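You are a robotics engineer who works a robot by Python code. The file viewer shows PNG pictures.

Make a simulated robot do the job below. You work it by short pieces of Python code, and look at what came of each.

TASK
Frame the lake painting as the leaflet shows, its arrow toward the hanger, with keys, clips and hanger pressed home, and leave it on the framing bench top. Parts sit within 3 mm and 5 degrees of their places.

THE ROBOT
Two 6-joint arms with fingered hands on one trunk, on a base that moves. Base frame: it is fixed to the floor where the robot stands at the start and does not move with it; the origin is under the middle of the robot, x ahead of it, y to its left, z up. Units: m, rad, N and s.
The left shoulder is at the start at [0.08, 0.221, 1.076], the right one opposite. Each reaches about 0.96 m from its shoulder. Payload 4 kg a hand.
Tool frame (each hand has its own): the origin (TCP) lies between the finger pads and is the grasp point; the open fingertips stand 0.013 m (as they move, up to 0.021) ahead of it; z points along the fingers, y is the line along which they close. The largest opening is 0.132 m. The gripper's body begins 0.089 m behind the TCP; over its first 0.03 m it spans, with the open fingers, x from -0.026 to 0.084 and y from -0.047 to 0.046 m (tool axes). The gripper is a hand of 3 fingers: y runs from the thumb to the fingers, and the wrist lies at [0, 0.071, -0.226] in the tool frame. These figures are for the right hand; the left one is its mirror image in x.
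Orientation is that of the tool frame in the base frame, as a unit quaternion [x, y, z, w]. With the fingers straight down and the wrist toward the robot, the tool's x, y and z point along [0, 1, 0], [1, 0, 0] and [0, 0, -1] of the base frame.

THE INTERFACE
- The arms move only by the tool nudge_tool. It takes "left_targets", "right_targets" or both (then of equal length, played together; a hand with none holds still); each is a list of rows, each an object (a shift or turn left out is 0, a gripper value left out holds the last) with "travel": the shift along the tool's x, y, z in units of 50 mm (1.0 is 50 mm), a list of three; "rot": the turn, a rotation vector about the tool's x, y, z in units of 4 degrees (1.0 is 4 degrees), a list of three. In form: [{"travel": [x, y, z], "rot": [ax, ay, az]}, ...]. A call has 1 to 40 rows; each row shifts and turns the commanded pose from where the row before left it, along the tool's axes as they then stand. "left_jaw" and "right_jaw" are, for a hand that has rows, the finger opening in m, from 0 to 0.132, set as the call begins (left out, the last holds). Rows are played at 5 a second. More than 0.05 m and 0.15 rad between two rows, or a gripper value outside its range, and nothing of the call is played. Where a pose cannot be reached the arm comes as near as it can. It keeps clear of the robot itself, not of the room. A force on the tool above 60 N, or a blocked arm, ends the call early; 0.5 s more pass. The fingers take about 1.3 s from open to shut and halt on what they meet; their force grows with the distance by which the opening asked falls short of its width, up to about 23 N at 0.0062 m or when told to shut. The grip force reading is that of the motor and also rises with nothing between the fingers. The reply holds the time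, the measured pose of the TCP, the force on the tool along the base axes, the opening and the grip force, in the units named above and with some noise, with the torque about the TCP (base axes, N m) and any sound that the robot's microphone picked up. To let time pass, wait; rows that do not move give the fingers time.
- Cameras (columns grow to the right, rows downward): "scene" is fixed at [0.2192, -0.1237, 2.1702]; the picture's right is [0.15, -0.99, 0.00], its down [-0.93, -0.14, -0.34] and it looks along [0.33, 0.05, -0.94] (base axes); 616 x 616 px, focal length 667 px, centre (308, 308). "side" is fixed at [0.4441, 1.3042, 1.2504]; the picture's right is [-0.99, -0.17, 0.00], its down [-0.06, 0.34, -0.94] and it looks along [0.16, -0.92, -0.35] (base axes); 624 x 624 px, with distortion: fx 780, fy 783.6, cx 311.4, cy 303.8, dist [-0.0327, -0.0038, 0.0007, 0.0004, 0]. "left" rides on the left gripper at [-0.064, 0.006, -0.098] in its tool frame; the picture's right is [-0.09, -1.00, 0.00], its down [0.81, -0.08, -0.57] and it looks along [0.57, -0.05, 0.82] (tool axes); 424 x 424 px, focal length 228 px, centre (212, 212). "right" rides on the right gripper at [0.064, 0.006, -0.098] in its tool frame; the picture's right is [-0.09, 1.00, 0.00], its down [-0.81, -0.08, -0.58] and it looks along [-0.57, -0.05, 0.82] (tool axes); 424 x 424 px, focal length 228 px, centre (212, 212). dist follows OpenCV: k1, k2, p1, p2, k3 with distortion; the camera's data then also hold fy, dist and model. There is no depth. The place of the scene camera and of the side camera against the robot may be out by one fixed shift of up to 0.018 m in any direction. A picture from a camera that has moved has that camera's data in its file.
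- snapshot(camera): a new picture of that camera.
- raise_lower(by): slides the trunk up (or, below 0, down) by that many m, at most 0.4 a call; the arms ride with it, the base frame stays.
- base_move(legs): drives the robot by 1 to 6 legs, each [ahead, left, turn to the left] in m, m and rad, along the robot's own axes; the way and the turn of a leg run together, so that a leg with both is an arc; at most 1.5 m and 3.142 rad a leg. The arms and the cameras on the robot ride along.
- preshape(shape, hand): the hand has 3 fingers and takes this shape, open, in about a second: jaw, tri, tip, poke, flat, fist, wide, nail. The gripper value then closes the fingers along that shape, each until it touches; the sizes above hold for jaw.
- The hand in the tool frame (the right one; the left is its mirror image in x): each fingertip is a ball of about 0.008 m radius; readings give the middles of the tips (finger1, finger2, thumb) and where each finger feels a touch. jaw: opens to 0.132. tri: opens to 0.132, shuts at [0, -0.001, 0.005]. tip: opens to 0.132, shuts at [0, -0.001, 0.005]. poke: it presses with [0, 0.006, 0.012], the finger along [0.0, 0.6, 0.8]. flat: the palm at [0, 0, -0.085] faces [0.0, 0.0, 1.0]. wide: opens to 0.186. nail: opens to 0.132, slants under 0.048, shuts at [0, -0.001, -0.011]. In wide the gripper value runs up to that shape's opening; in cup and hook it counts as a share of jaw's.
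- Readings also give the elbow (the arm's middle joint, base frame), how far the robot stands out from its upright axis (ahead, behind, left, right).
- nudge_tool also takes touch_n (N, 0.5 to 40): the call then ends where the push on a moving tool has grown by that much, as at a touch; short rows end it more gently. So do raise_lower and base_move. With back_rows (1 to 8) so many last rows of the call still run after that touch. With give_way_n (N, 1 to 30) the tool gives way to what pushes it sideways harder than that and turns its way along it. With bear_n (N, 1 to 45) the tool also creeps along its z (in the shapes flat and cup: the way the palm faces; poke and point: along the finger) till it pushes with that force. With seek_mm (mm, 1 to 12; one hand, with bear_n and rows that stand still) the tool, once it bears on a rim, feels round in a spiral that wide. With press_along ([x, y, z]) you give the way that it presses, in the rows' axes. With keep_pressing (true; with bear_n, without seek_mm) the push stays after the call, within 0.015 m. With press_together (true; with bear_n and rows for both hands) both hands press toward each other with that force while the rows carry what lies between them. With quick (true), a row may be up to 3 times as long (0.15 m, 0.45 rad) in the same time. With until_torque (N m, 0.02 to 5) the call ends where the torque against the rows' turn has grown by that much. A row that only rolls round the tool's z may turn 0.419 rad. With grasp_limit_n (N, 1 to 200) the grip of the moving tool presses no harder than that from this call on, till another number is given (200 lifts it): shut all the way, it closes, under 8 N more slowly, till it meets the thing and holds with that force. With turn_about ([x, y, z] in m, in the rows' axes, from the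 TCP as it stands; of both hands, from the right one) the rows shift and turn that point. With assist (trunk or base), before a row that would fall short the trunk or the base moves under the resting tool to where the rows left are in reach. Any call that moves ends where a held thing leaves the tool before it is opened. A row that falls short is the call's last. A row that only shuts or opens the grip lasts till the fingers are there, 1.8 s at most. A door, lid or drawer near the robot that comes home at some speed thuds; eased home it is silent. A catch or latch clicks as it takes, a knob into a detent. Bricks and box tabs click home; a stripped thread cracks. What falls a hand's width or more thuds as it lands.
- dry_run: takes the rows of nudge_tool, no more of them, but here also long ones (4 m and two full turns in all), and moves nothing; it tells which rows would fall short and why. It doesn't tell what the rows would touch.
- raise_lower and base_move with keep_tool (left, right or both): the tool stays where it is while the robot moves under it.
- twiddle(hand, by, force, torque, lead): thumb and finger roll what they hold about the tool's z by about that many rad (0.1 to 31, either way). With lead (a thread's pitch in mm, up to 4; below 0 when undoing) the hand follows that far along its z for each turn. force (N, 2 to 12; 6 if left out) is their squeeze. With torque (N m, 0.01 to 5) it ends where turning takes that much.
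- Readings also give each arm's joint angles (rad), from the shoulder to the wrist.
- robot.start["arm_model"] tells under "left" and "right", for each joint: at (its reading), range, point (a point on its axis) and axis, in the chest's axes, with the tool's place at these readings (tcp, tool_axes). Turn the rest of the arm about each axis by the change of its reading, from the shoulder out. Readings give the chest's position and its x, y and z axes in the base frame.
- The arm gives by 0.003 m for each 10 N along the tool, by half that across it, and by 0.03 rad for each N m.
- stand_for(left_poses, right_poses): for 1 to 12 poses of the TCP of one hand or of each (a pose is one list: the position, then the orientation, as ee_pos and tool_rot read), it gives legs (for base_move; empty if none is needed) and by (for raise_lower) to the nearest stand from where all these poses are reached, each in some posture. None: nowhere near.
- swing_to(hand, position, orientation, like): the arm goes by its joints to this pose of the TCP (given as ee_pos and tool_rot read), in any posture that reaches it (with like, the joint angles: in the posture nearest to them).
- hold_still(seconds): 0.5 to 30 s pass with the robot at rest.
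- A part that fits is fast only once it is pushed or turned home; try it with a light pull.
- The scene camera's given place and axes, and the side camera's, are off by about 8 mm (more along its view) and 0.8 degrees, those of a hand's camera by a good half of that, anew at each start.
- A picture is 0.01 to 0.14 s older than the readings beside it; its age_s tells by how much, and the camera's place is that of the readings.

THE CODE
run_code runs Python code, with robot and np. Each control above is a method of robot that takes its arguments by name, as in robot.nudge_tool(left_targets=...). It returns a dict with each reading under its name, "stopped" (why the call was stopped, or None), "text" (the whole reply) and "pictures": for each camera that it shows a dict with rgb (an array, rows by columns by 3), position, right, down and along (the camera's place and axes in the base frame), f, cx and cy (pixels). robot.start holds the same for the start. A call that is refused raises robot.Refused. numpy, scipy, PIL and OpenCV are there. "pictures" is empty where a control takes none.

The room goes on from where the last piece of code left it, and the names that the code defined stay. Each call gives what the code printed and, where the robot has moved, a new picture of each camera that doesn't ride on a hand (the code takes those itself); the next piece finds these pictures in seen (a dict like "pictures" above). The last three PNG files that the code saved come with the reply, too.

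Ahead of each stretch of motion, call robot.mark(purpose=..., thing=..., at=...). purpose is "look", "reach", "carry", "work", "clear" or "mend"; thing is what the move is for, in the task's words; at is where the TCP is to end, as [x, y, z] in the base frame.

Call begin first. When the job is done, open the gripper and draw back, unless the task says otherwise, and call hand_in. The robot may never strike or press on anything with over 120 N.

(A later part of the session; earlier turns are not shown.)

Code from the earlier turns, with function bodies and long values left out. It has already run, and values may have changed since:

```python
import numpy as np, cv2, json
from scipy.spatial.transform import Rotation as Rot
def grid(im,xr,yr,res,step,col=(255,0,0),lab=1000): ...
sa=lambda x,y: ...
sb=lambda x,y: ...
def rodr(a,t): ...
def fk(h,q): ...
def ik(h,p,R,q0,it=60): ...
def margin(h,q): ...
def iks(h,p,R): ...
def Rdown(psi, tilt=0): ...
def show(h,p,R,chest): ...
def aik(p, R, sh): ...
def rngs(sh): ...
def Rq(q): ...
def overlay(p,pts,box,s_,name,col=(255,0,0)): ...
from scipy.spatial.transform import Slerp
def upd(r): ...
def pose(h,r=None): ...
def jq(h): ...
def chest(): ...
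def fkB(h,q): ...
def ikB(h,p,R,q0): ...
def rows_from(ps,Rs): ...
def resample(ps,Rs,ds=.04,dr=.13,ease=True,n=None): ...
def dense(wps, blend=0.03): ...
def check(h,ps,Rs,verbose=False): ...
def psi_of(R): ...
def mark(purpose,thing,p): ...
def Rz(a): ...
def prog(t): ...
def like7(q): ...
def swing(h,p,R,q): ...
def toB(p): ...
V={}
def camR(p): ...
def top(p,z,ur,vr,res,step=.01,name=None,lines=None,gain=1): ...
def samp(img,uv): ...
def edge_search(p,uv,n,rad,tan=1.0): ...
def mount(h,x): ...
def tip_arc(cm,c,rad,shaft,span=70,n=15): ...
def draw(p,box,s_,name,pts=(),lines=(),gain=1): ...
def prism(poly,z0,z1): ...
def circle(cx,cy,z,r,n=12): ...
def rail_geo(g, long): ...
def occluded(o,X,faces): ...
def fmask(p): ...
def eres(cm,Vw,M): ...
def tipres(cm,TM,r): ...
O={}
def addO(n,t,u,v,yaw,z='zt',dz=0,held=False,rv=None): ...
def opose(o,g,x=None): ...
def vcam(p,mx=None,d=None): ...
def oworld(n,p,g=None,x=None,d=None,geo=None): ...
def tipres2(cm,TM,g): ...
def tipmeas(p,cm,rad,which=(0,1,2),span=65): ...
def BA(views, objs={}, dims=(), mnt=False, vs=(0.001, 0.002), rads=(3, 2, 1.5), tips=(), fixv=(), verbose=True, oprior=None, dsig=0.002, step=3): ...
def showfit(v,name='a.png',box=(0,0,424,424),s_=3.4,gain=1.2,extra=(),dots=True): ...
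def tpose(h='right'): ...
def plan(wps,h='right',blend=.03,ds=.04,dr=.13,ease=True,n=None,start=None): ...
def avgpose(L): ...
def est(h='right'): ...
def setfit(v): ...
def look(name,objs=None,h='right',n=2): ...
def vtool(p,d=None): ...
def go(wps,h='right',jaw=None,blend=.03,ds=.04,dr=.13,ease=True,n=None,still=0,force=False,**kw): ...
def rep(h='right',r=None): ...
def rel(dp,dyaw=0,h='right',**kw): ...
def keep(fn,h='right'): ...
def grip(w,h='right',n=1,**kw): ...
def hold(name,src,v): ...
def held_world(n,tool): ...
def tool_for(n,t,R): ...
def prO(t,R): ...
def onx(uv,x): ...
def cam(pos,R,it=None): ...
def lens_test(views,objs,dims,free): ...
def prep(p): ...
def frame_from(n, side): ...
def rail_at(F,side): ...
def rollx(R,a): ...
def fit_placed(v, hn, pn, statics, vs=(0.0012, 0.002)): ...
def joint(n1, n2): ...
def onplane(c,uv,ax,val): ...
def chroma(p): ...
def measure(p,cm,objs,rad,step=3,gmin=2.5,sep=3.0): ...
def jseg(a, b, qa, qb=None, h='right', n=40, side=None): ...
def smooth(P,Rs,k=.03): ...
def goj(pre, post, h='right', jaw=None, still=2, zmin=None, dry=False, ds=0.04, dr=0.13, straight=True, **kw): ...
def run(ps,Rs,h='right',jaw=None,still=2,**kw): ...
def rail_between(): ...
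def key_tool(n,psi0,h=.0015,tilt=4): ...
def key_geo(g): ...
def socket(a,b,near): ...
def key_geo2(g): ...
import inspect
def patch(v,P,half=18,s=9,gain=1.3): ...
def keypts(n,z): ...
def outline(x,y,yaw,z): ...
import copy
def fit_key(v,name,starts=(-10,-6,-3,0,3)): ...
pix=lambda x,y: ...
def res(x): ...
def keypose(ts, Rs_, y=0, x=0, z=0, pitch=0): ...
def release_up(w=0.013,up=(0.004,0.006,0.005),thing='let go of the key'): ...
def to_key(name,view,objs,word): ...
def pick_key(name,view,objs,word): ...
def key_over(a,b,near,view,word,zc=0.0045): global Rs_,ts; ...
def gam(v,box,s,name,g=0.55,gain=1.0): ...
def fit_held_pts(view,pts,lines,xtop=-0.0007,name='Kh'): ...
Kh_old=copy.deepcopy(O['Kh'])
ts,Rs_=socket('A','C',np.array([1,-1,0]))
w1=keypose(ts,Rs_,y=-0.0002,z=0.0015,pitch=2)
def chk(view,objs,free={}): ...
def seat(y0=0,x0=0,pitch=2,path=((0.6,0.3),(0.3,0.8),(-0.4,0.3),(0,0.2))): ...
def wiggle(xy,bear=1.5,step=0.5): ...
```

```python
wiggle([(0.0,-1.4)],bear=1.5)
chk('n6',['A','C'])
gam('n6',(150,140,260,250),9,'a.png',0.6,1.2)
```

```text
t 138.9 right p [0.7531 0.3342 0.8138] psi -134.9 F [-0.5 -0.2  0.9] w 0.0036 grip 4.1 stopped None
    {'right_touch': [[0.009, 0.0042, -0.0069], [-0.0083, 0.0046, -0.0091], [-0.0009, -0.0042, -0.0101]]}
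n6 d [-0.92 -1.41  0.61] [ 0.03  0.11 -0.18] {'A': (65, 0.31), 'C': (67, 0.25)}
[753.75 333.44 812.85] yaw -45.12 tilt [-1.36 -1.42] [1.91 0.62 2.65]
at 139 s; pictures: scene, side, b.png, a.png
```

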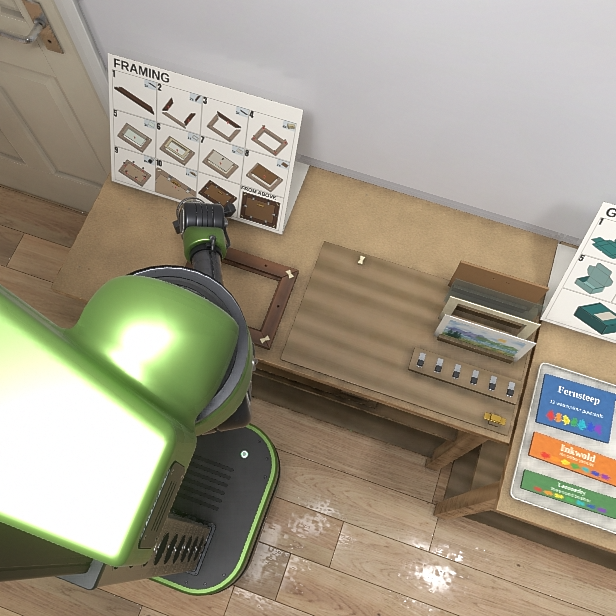

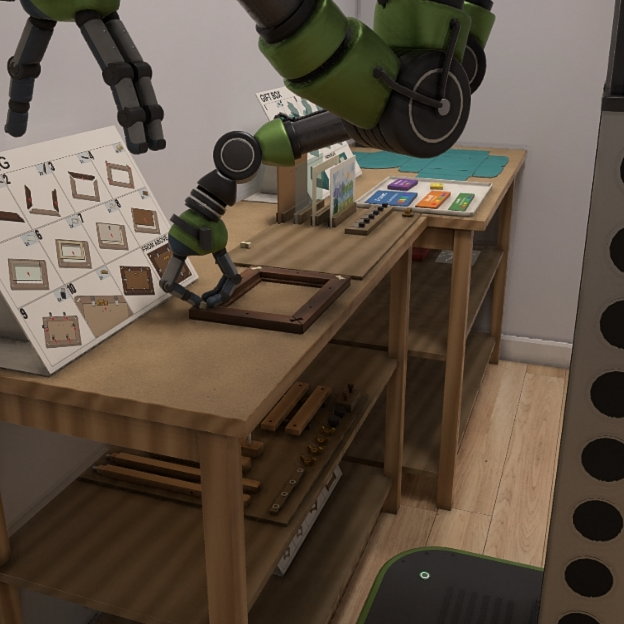

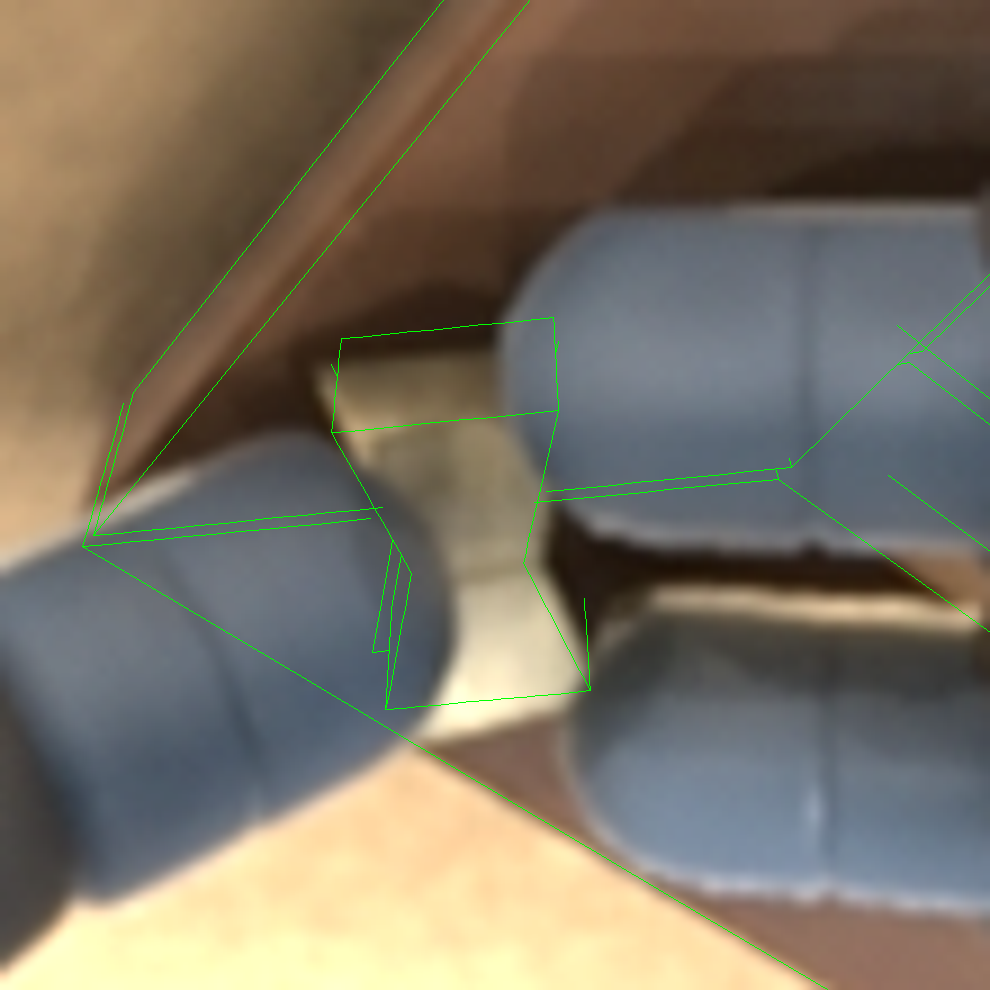

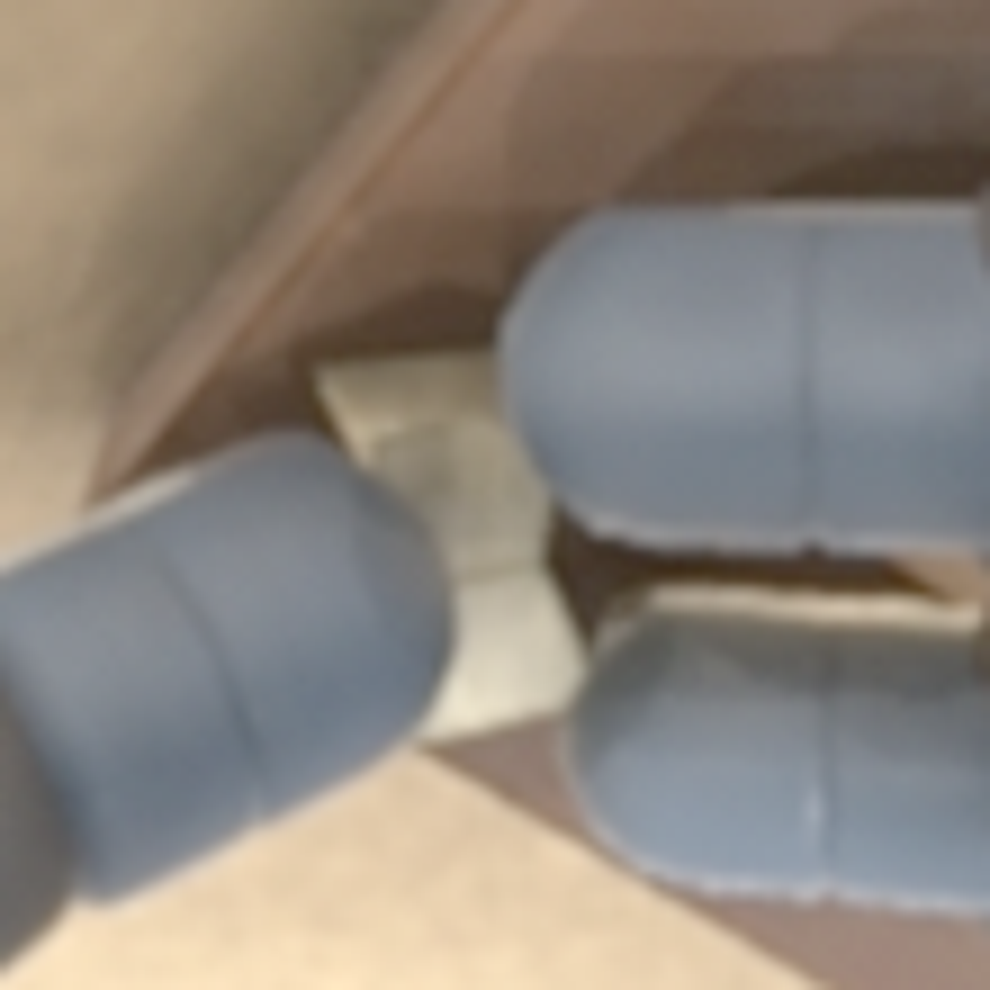

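```python
p0,R0=est()
ex=R0[:,0].copy(); ex[2]=0; ex/=np.linalg.norm(ex); ey=R0[:,1].copy(); ey[2]=0; ey/=np.linalg.norm(ey)
piv=p0+R0@np.array([0,-0.003,0.0005])
ax=np.cross([0,0,1.0],-ey)   # turns 'up' toward -y
def rolled(a,dy,dx):
    Q=Rot.from_rotvec(ax*np.radians(a)).as_matrix()
    return (piv+Q@(p0-piv)+ey*dy+ex*dx,Q@R0)
print('tilt now',np.degrees(np.arcsin(R0[:,2]@ey)),'then',np.degrees(np.arcsin(rolled(1,0,0)[1][:,2]@ey)))
```

```text
tilt now 0.9068321780473978 then 1.9064054501848706
at 139 s; pictures: none, as the robot has not moved
```

```python
mark('work','stand the butterfly key upright in its socket',rolled(10,0.0009,-0.0002)[0])
r=go([rolled(5,0.0006,-0.0002),rolled(10,0.0009,-0.0002)],ds=0.001,dr=0.03,blend=0.0,ease=False,bear_n=1.2,still=2)
chk('n7',['A','C'])
gam('n7',(150,140,260,250),9,'a.png',0.6,1.2)
```

```text
check right rows 6 min margins [1.32 1.34 0.92 2.55 1.22 0.19] ik err 0.0000 max dq 0.03 end q [-0.55  0.31  0.96  0.2  -0.78  2.81]
t 140.8 right p [0.7513 0.3336 0.8169] psi -134.7 F [0.1 0.9 1.8] w 0.0026 grip 3.7 stopped None
    {'right_touch': [[0.0082, 0.0042, -0.0042], [-0.0089, 0.004, -0.0036], [0.0011, -0.0069, -0.0042]]}
   cam [0.7504 0.333  0.8157] err mm [-0.9  1.   0.4] deg [0.35 0.19 0.3 ]
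n7 d [ 0.71 -1.01  0.84] [ 0.03  0.06 -0.12] {'A': (81, 0.26), 'C': (51, 0.21)}
[752.87 332.95 814.66] yaw -44.60 tilt [-8.03  5.83] [1.58 1.44 1.12]
at 141 s; pictures: scene, side, b.png, a.png
```

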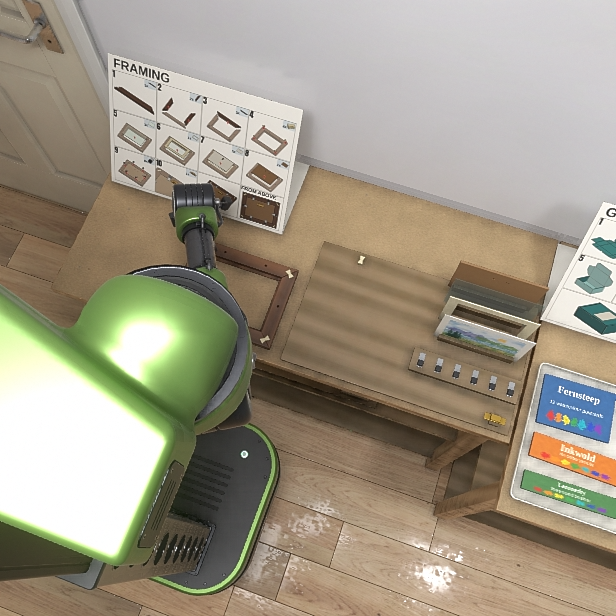

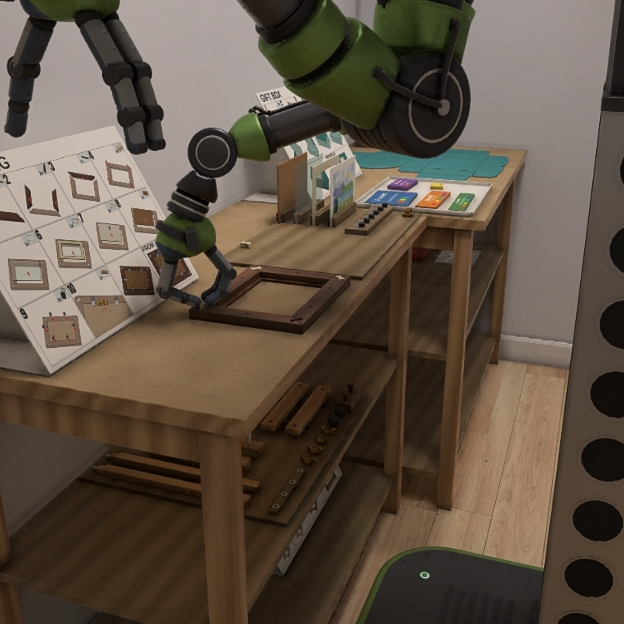

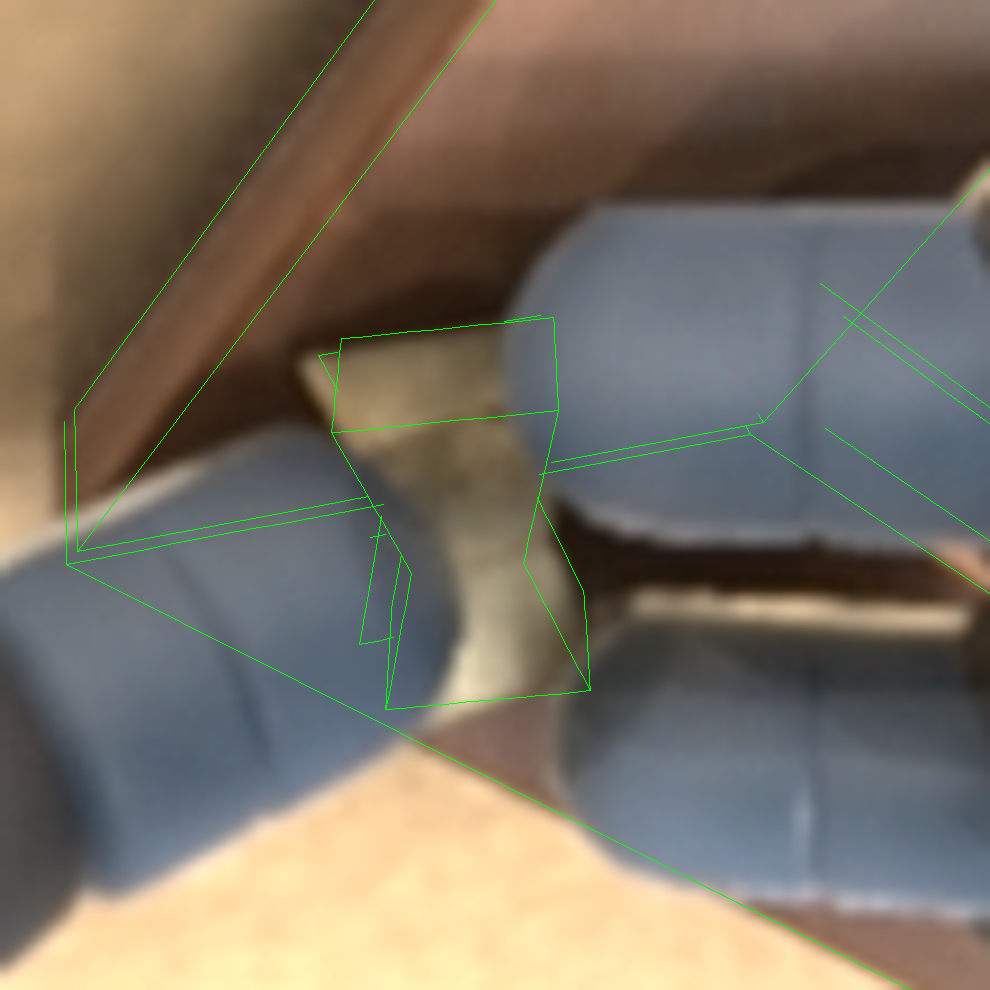

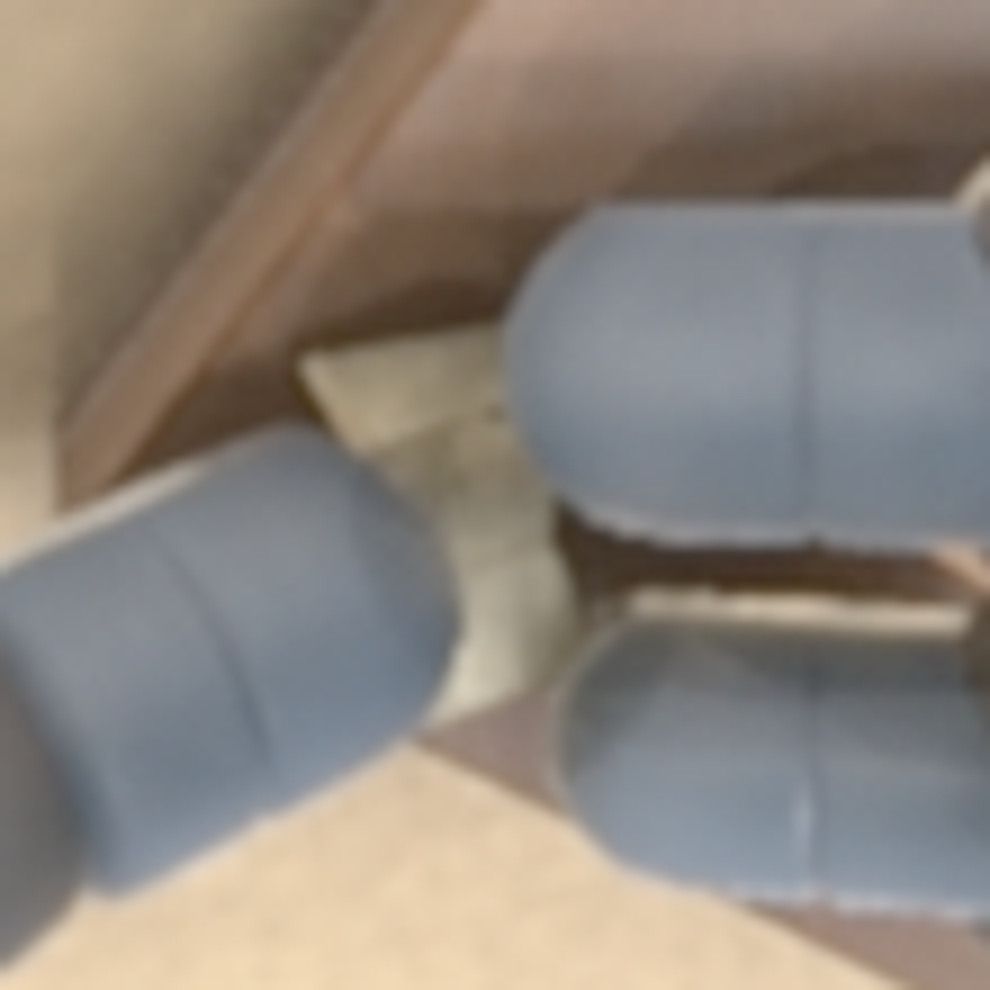

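```python
p0,R0=est()
ex=R0[:,0].copy(); ex[2]=0; ex/=np.linalg.norm(ex); ey=R0[:,1].copy(); ey[2]=0; ey/=np.linalg.norm(ey)
piv=p0+R0@np.array([-0.005,-0.003,0.0])
def yawed(a,dy,dx):
    Q=Rz(a)
    return (piv+Q@(p0-piv)+ey*dy+ex*dx,Q@R0)
mark('work','turn the butterfly key square in its socket',yawed(-7,0.0003,-0.0002)[0])
r=go([yawed(-7,0.0003,-0.0002)],n=5,blend=0.0,ease=False,bear_n=1.0,still=1)
chk('n8',['A','C'])
gam('n8',(150,140,260,250),9,'a.png',0.6,1.2)
```

```text
check right rows 5 min margins [1.32 1.45 0.93 2.65 1.21 0.03] ik err 0.0000 max dq 0.04 end q [-0.55  0.29  0.98  0.13 -0.78  2.97]
t 142.2 right p [0.7509 0.334  0.8169] psi -141.7 F [ 0.4  0.1 -0.7] w 0.0021 grip 4.3 stopped None
    {'right_touch': [[0.0097, 0.0042, -0.0059], [-0.0078, 0.0034, -0.0028], [0.0043, -0.0072, -0.0045]]}
   cam [0.749  0.3334 0.8172] err mm [-1.4  1.4  0.3] deg [-0.29  0.06  0.14]
n8 d [ 0.85 -0.61 -0.58] [ 0.04 -0.01  0.04] {'A': (57, 0.28), 'C': (10, 0.16)}
[751.98 333.54 814.26] yaw -51.42 tilt [-7.53  6.79] [0.77 1.49 1.58]
at 142 s; pictures: scene, side, b.png, a.png
```

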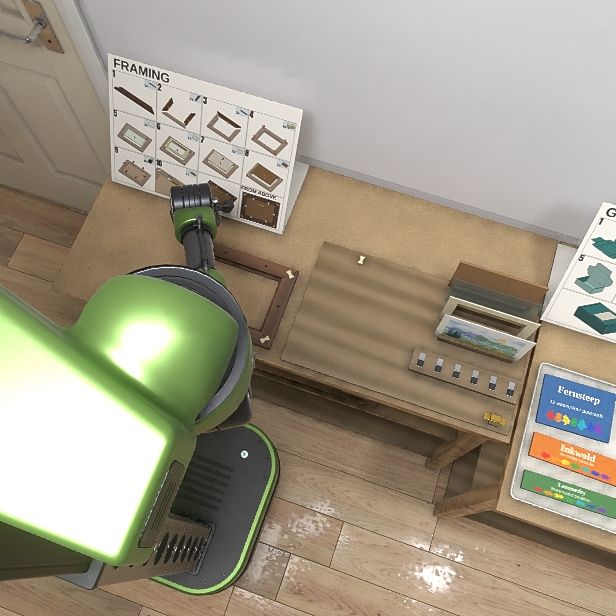

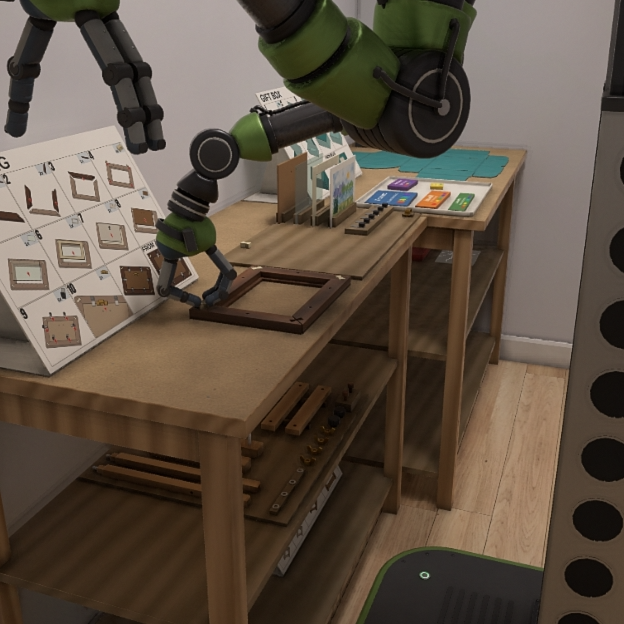

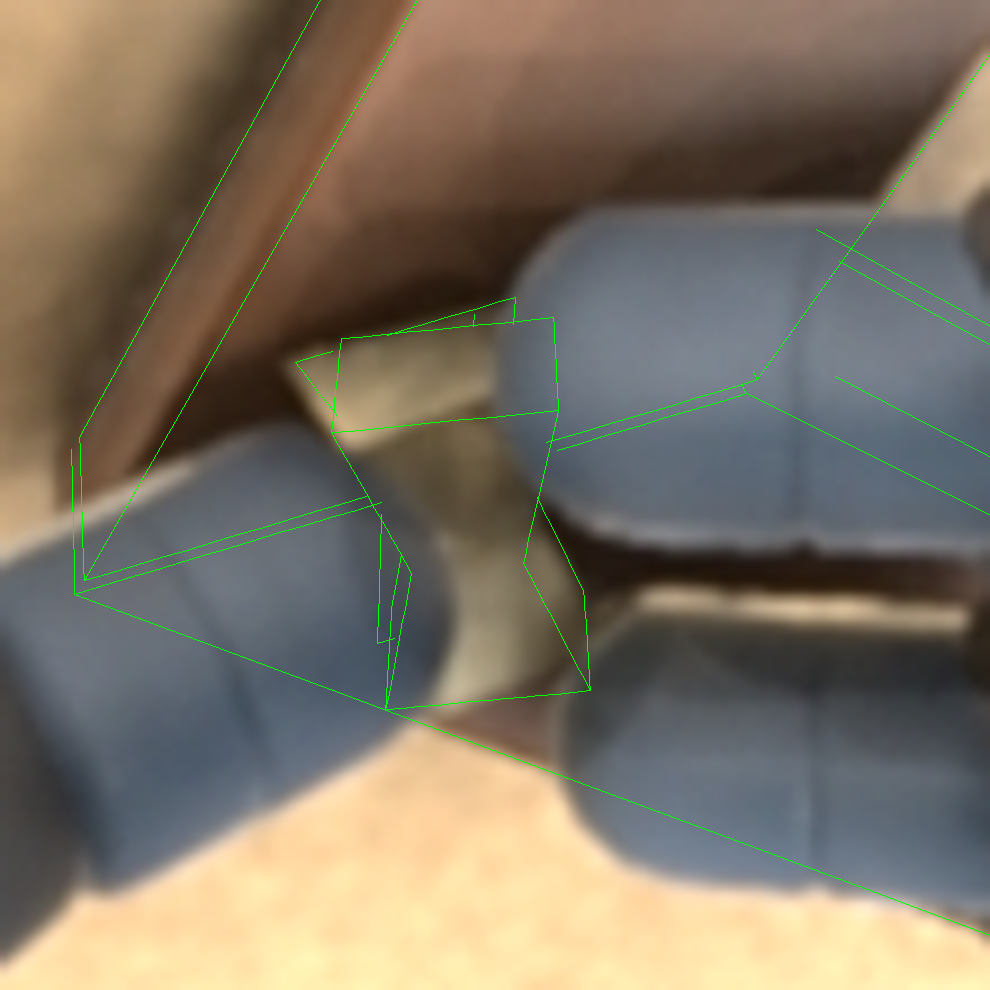

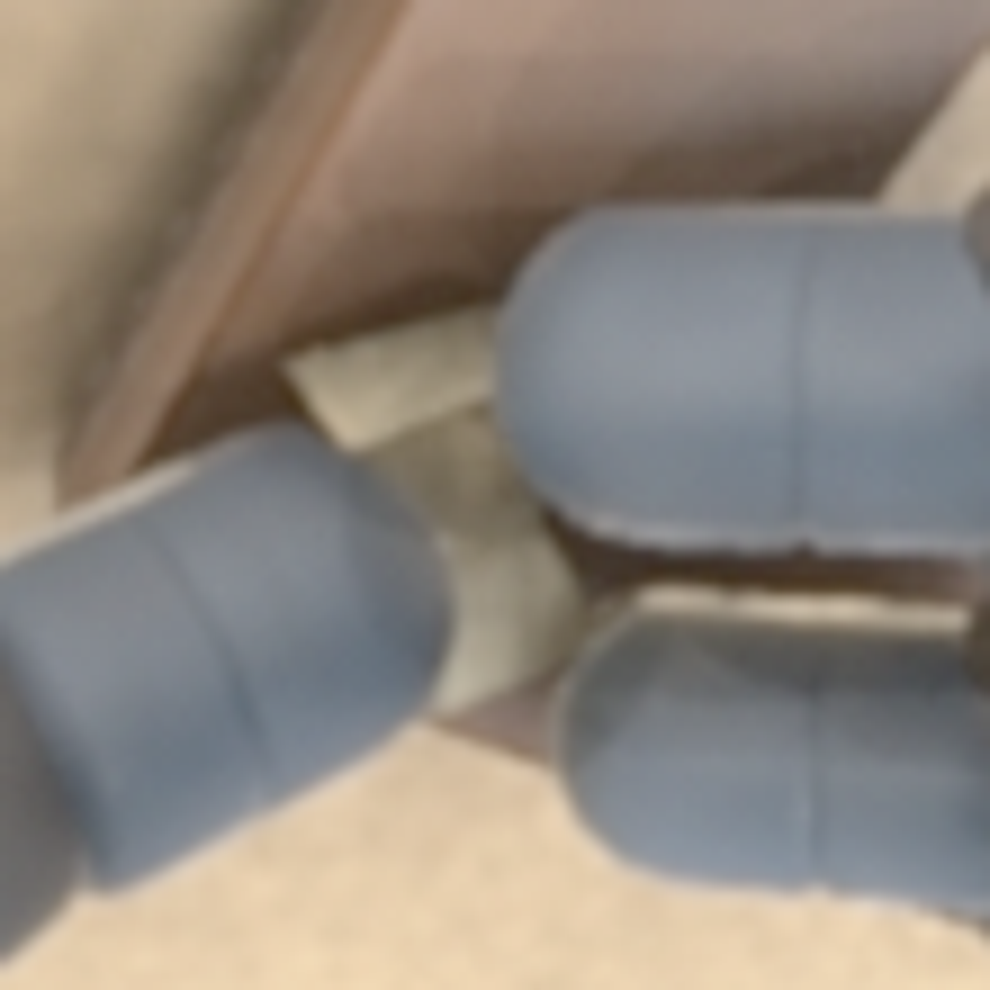

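```python
r=release_up(0.018)
look('n9',['A','C'],n=4)
BA(['n9'],{},vs=(0.001,0.002),step=2); setfit('n9')
showfit('n9','b.png',box=(150,140,260,250),s_=9,gain=1.7,dots=False)
gam('n9',(150,140,260,250),9,'a.png',0.6,1.2)
```

```text
t 144.5 right p [0.7504 0.3328 0.8311] psi -141.8 F [ 0.5  0.3 -0.3] w 0.0184 grip 0.1 stopped None
n9 d [ 0.25 -1.47  1.94] [0.02 0.01 0.05] {'A': (125, 0.38), 'C': (49, 0.18)}
at 144 s; pictures: scene, side, b.png, a.png
```

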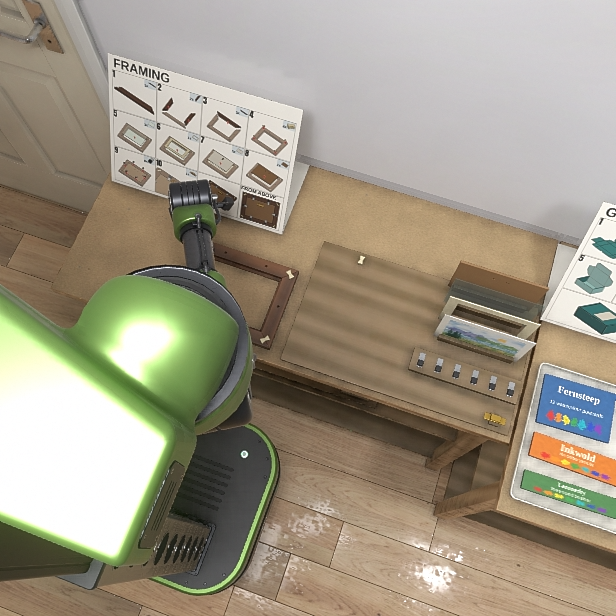

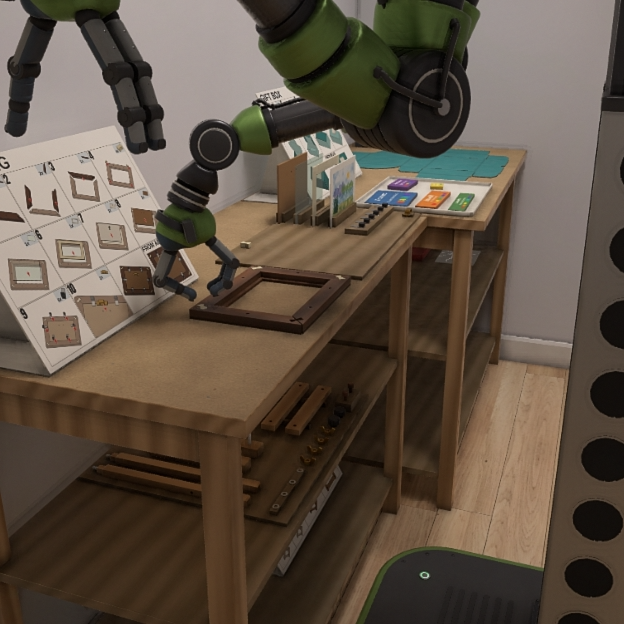

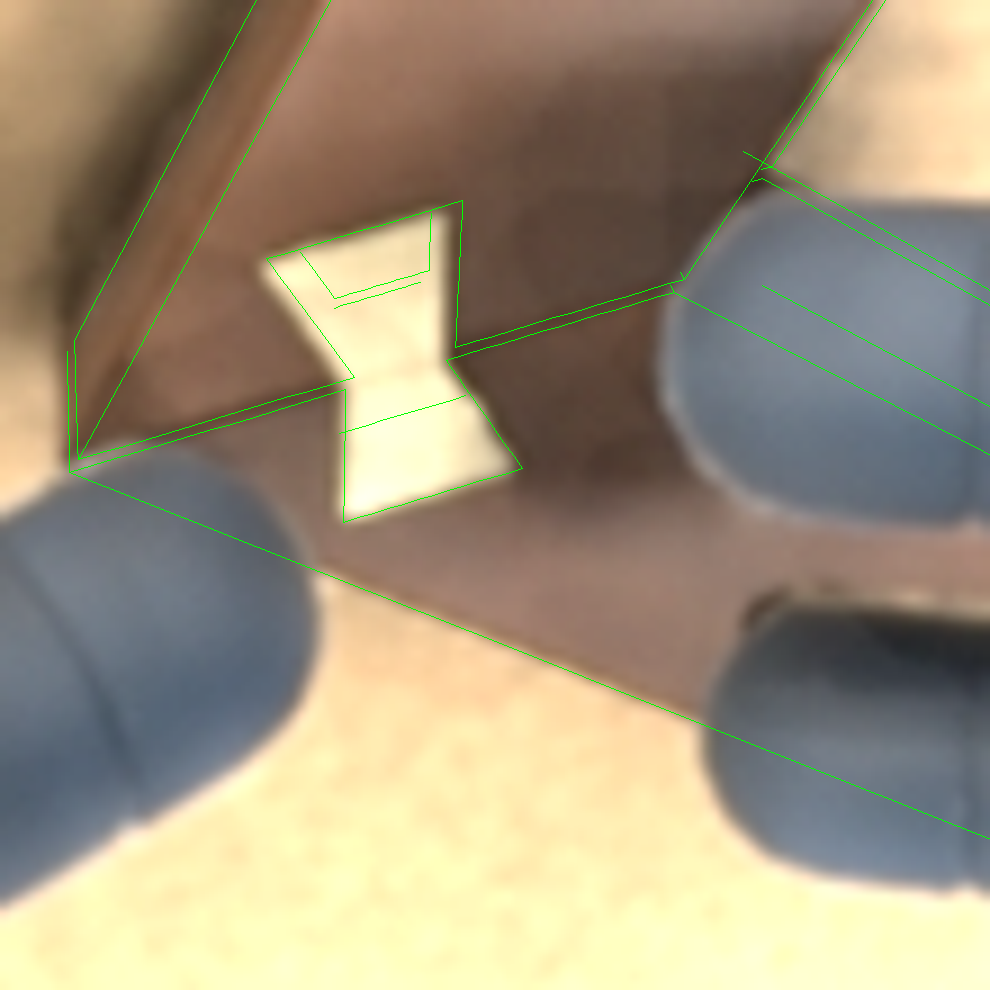

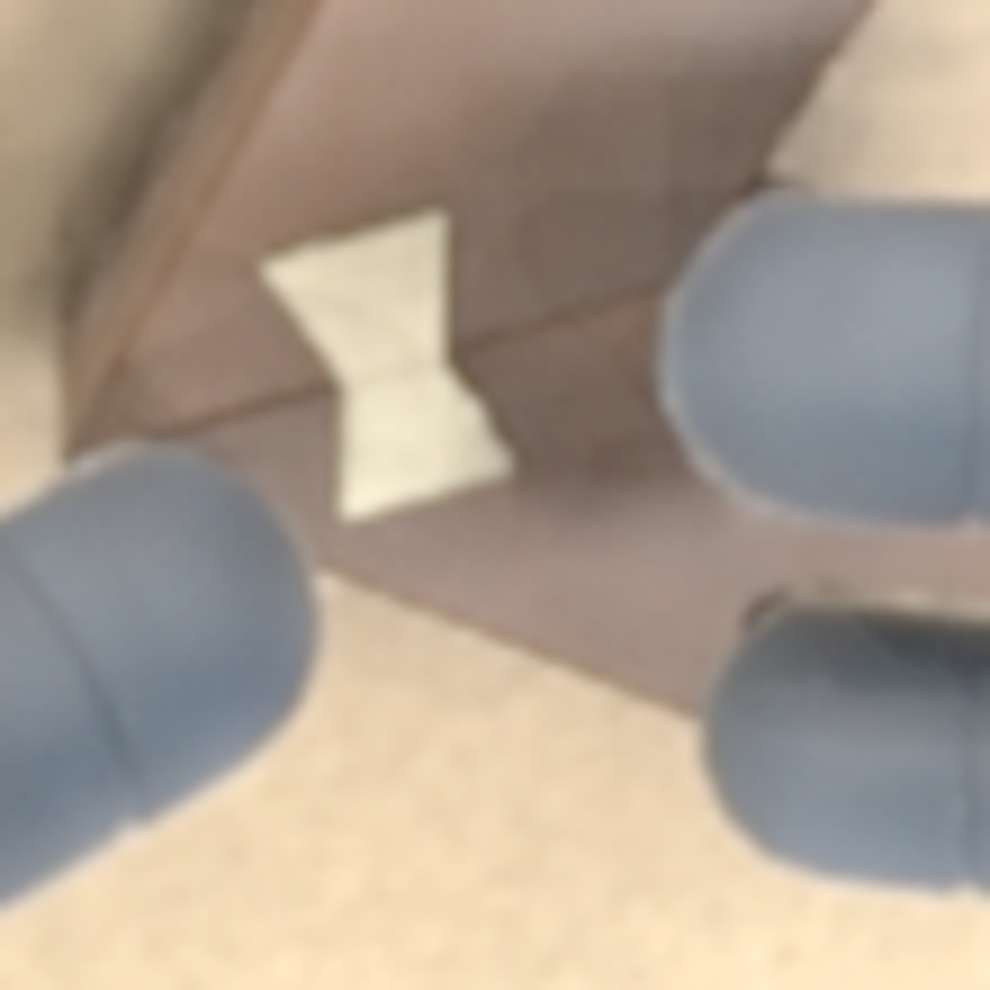

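```python
pk,Rk=key_tool('K1t',270,h=0.0008)
p0,R0=est()
try:
    check([pk+np.array([0,0,0.022]),pk],[Rk,Rk])
except Exception as e: print(e)
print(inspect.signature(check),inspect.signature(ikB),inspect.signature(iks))
print(np.round(jq('right'),2), chest())
```

```text
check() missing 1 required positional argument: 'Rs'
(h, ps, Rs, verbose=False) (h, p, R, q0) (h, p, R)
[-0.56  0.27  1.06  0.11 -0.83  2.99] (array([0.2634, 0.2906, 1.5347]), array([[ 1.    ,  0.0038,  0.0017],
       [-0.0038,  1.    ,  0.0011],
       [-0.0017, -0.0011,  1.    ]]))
at 144 s; pictures: none, as the robot has not moved
```

```python
S=Slerp([0,1],Rot.from_matrix([R0,Rk]))
ps=[p0+(pk+np.array([0,0,0.022])-p0)*t for t in np.linspace(0.1,1,10)]+[pk]
Rs=[S(t).as_matrix() for t in np.linspace(0.1,1,10)]+[Rk]
print(check('right',ps,Rs))
ts4,Rs4=socket('C','D',np.array([1,1,0]))
pt,Rt=tool_for('Kh',ts4+np.array([0,0,0.004]),Rs4)
Rt=Rdown(315,4)
S=Slerp([0,1],Rot.from_matrix([Rk,Rt]))
ps2=[pk+(pt-pk)*t+np.array([0,0,0.02]) for t in np.linspace(0.1,1,10)]+[pt]
Rs2=[S(t).as_matrix() for t in np.linspace(0.1,1,10)]+[Rt]
print(check('right',ps+ps2,Rs+Rs2))
```

```text
check right rows 10 min margins [1.4  1.36 0.46 2.22 0.61 0.24] ik err 0.0000 max dq 0.22 end q [ 0.26  0.56  0.5   0.64 -1.29  1.09]
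(np.float64(0.23820936697388628), np.float64(2.329406217212416e-06))
C D gap 1.26 shear -0.82 angle 0.13 d [-1.47 -0.31  0.  ]
check right rows 21 min margins [1.21 1.14 0.46 2.22 0.43 0.24] ik err 0.0000 max dq 0.40 end q [-0.66  0.02  1.34  0.63 -1.47  1.34]
(np.float64(0.23820936697388628), np.float64(3.686297867276889e-06))
at 144 s; pictures: none, as the robot has not moved
```

```python
to_key('K1t','o0',['B'],'fourth butterfly key')
```

```text
check right rows 11 min margins [1.32 1.34 0.68 2.24 0.6  0.02] ik err 0.0000 max dq 0.21 end q [ 0.26  0.48  0.72  0.62 -1.4   1.17]
t 147.4 right p [ 0.8352 -0.0076  0.83  ] psi -92.2 F [-0.1  0.  -0.3] w 0.0183 grip 0.1 stopped None
   cam [ 0.8331 -0.0077  0.8299] err mm [-2.6  2.4 -0.6] deg [-0.05 -0.38  0.04]
K1t [836.59 -10.45   0.  ] [ 0.    0.   -3.47] +- [ 0.66  0.46 13.26]
o0 d [ 0.29 -0.62 -0.08] [-0.11 -0.12 -0.  ] {'K1t': (42, 0.25), 'B': (132, 0.11)}
at 147 s; pictures: scene, side, a.png
```

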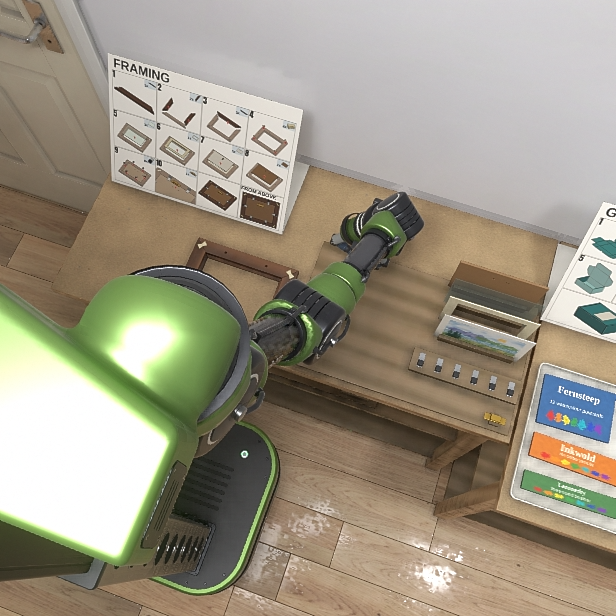

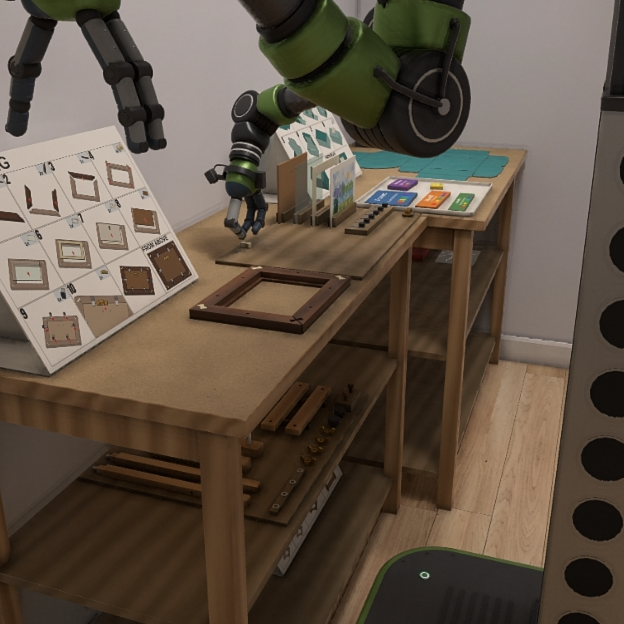

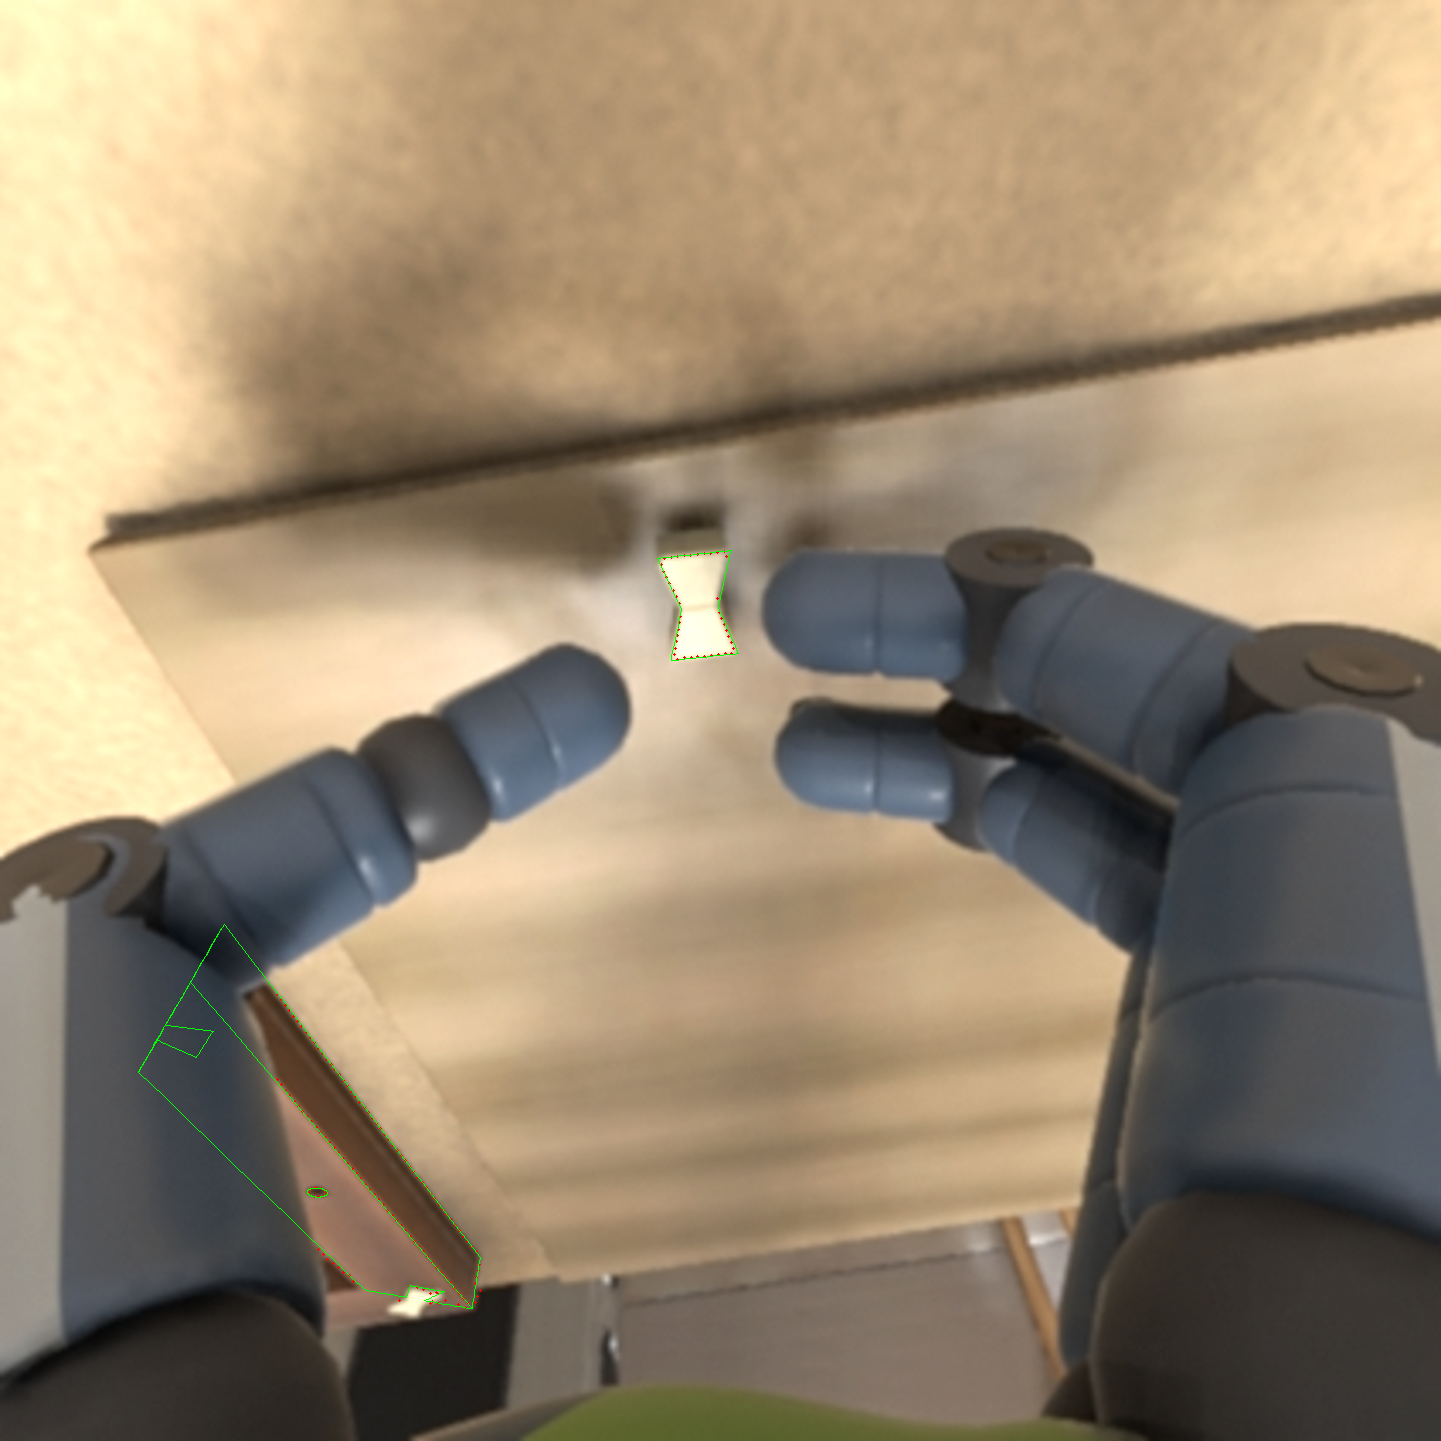

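```python
O['Kh']=copy.deepcopy(Kh_old)
_kt=key_tool
def key_tool(n,psi0,h=0.0006,tilt=4): return _kt(n,psi0,h,tilt)
pick_key('K1t','o1',['B'],'fourth butterfly key')
```

```text
check right rows 7 min margins [1.61 1.61 0.47 2.22 0.61 1.82] ik err 0.0000 max dq 0.04 end q [ 0.26  0.56  0.51  0.64 -1.28  1.11]
t 149.8 right p [ 0.8359 -0.0097  0.8079] psi -93.6 F [0.5 0.3 0. ] w 0.0183 grip 0.1 stopped None
   cam [ 0.8352 -0.0109  0.8082] err mm [-1.3  0.6  0.6] deg [-0.09 -0.14 -0.11]
t 151.5 right p [ 0.836  -0.0095  0.808 ] psi -93.6 F [0.3 0.1 0.3] w 0.005 grip 4.7 stopped None
    {'right_touch': [[0.0101, 0.0048, -0.0103], [-0.0082, 0.0052, -0.01], [-0.0007, -0.0036, -0.011]]}
   tips [[0.0122, 0.011, -0.0115], [-0.0114, 0.0112, -0.0116], [-0.0003, -0.0105, -0.0125]]
o1 d [ 0.3   0.06 -0.65] [-0.06 -0.02 -0.03] {'B': (88, 0.14)}
Kg [836.43  -9.21   0.  ] [ 0.    0.   -1.88] +- [0.83 0.44 8.98]
o1 d [ 0.37  0.15 -0.76] [-0.1   0.01 -0.03] {'B': (168, 0.14), 'Kg': (64, 0.19)}
[ 0.19 -1.41  0.46] [[ 1.    -0.03   0.001]
 [-0.03  -0.997  0.073]
 [-0.001 -0.073 -0.997]]
at 152 s; pictures: scene, side, a.png
```

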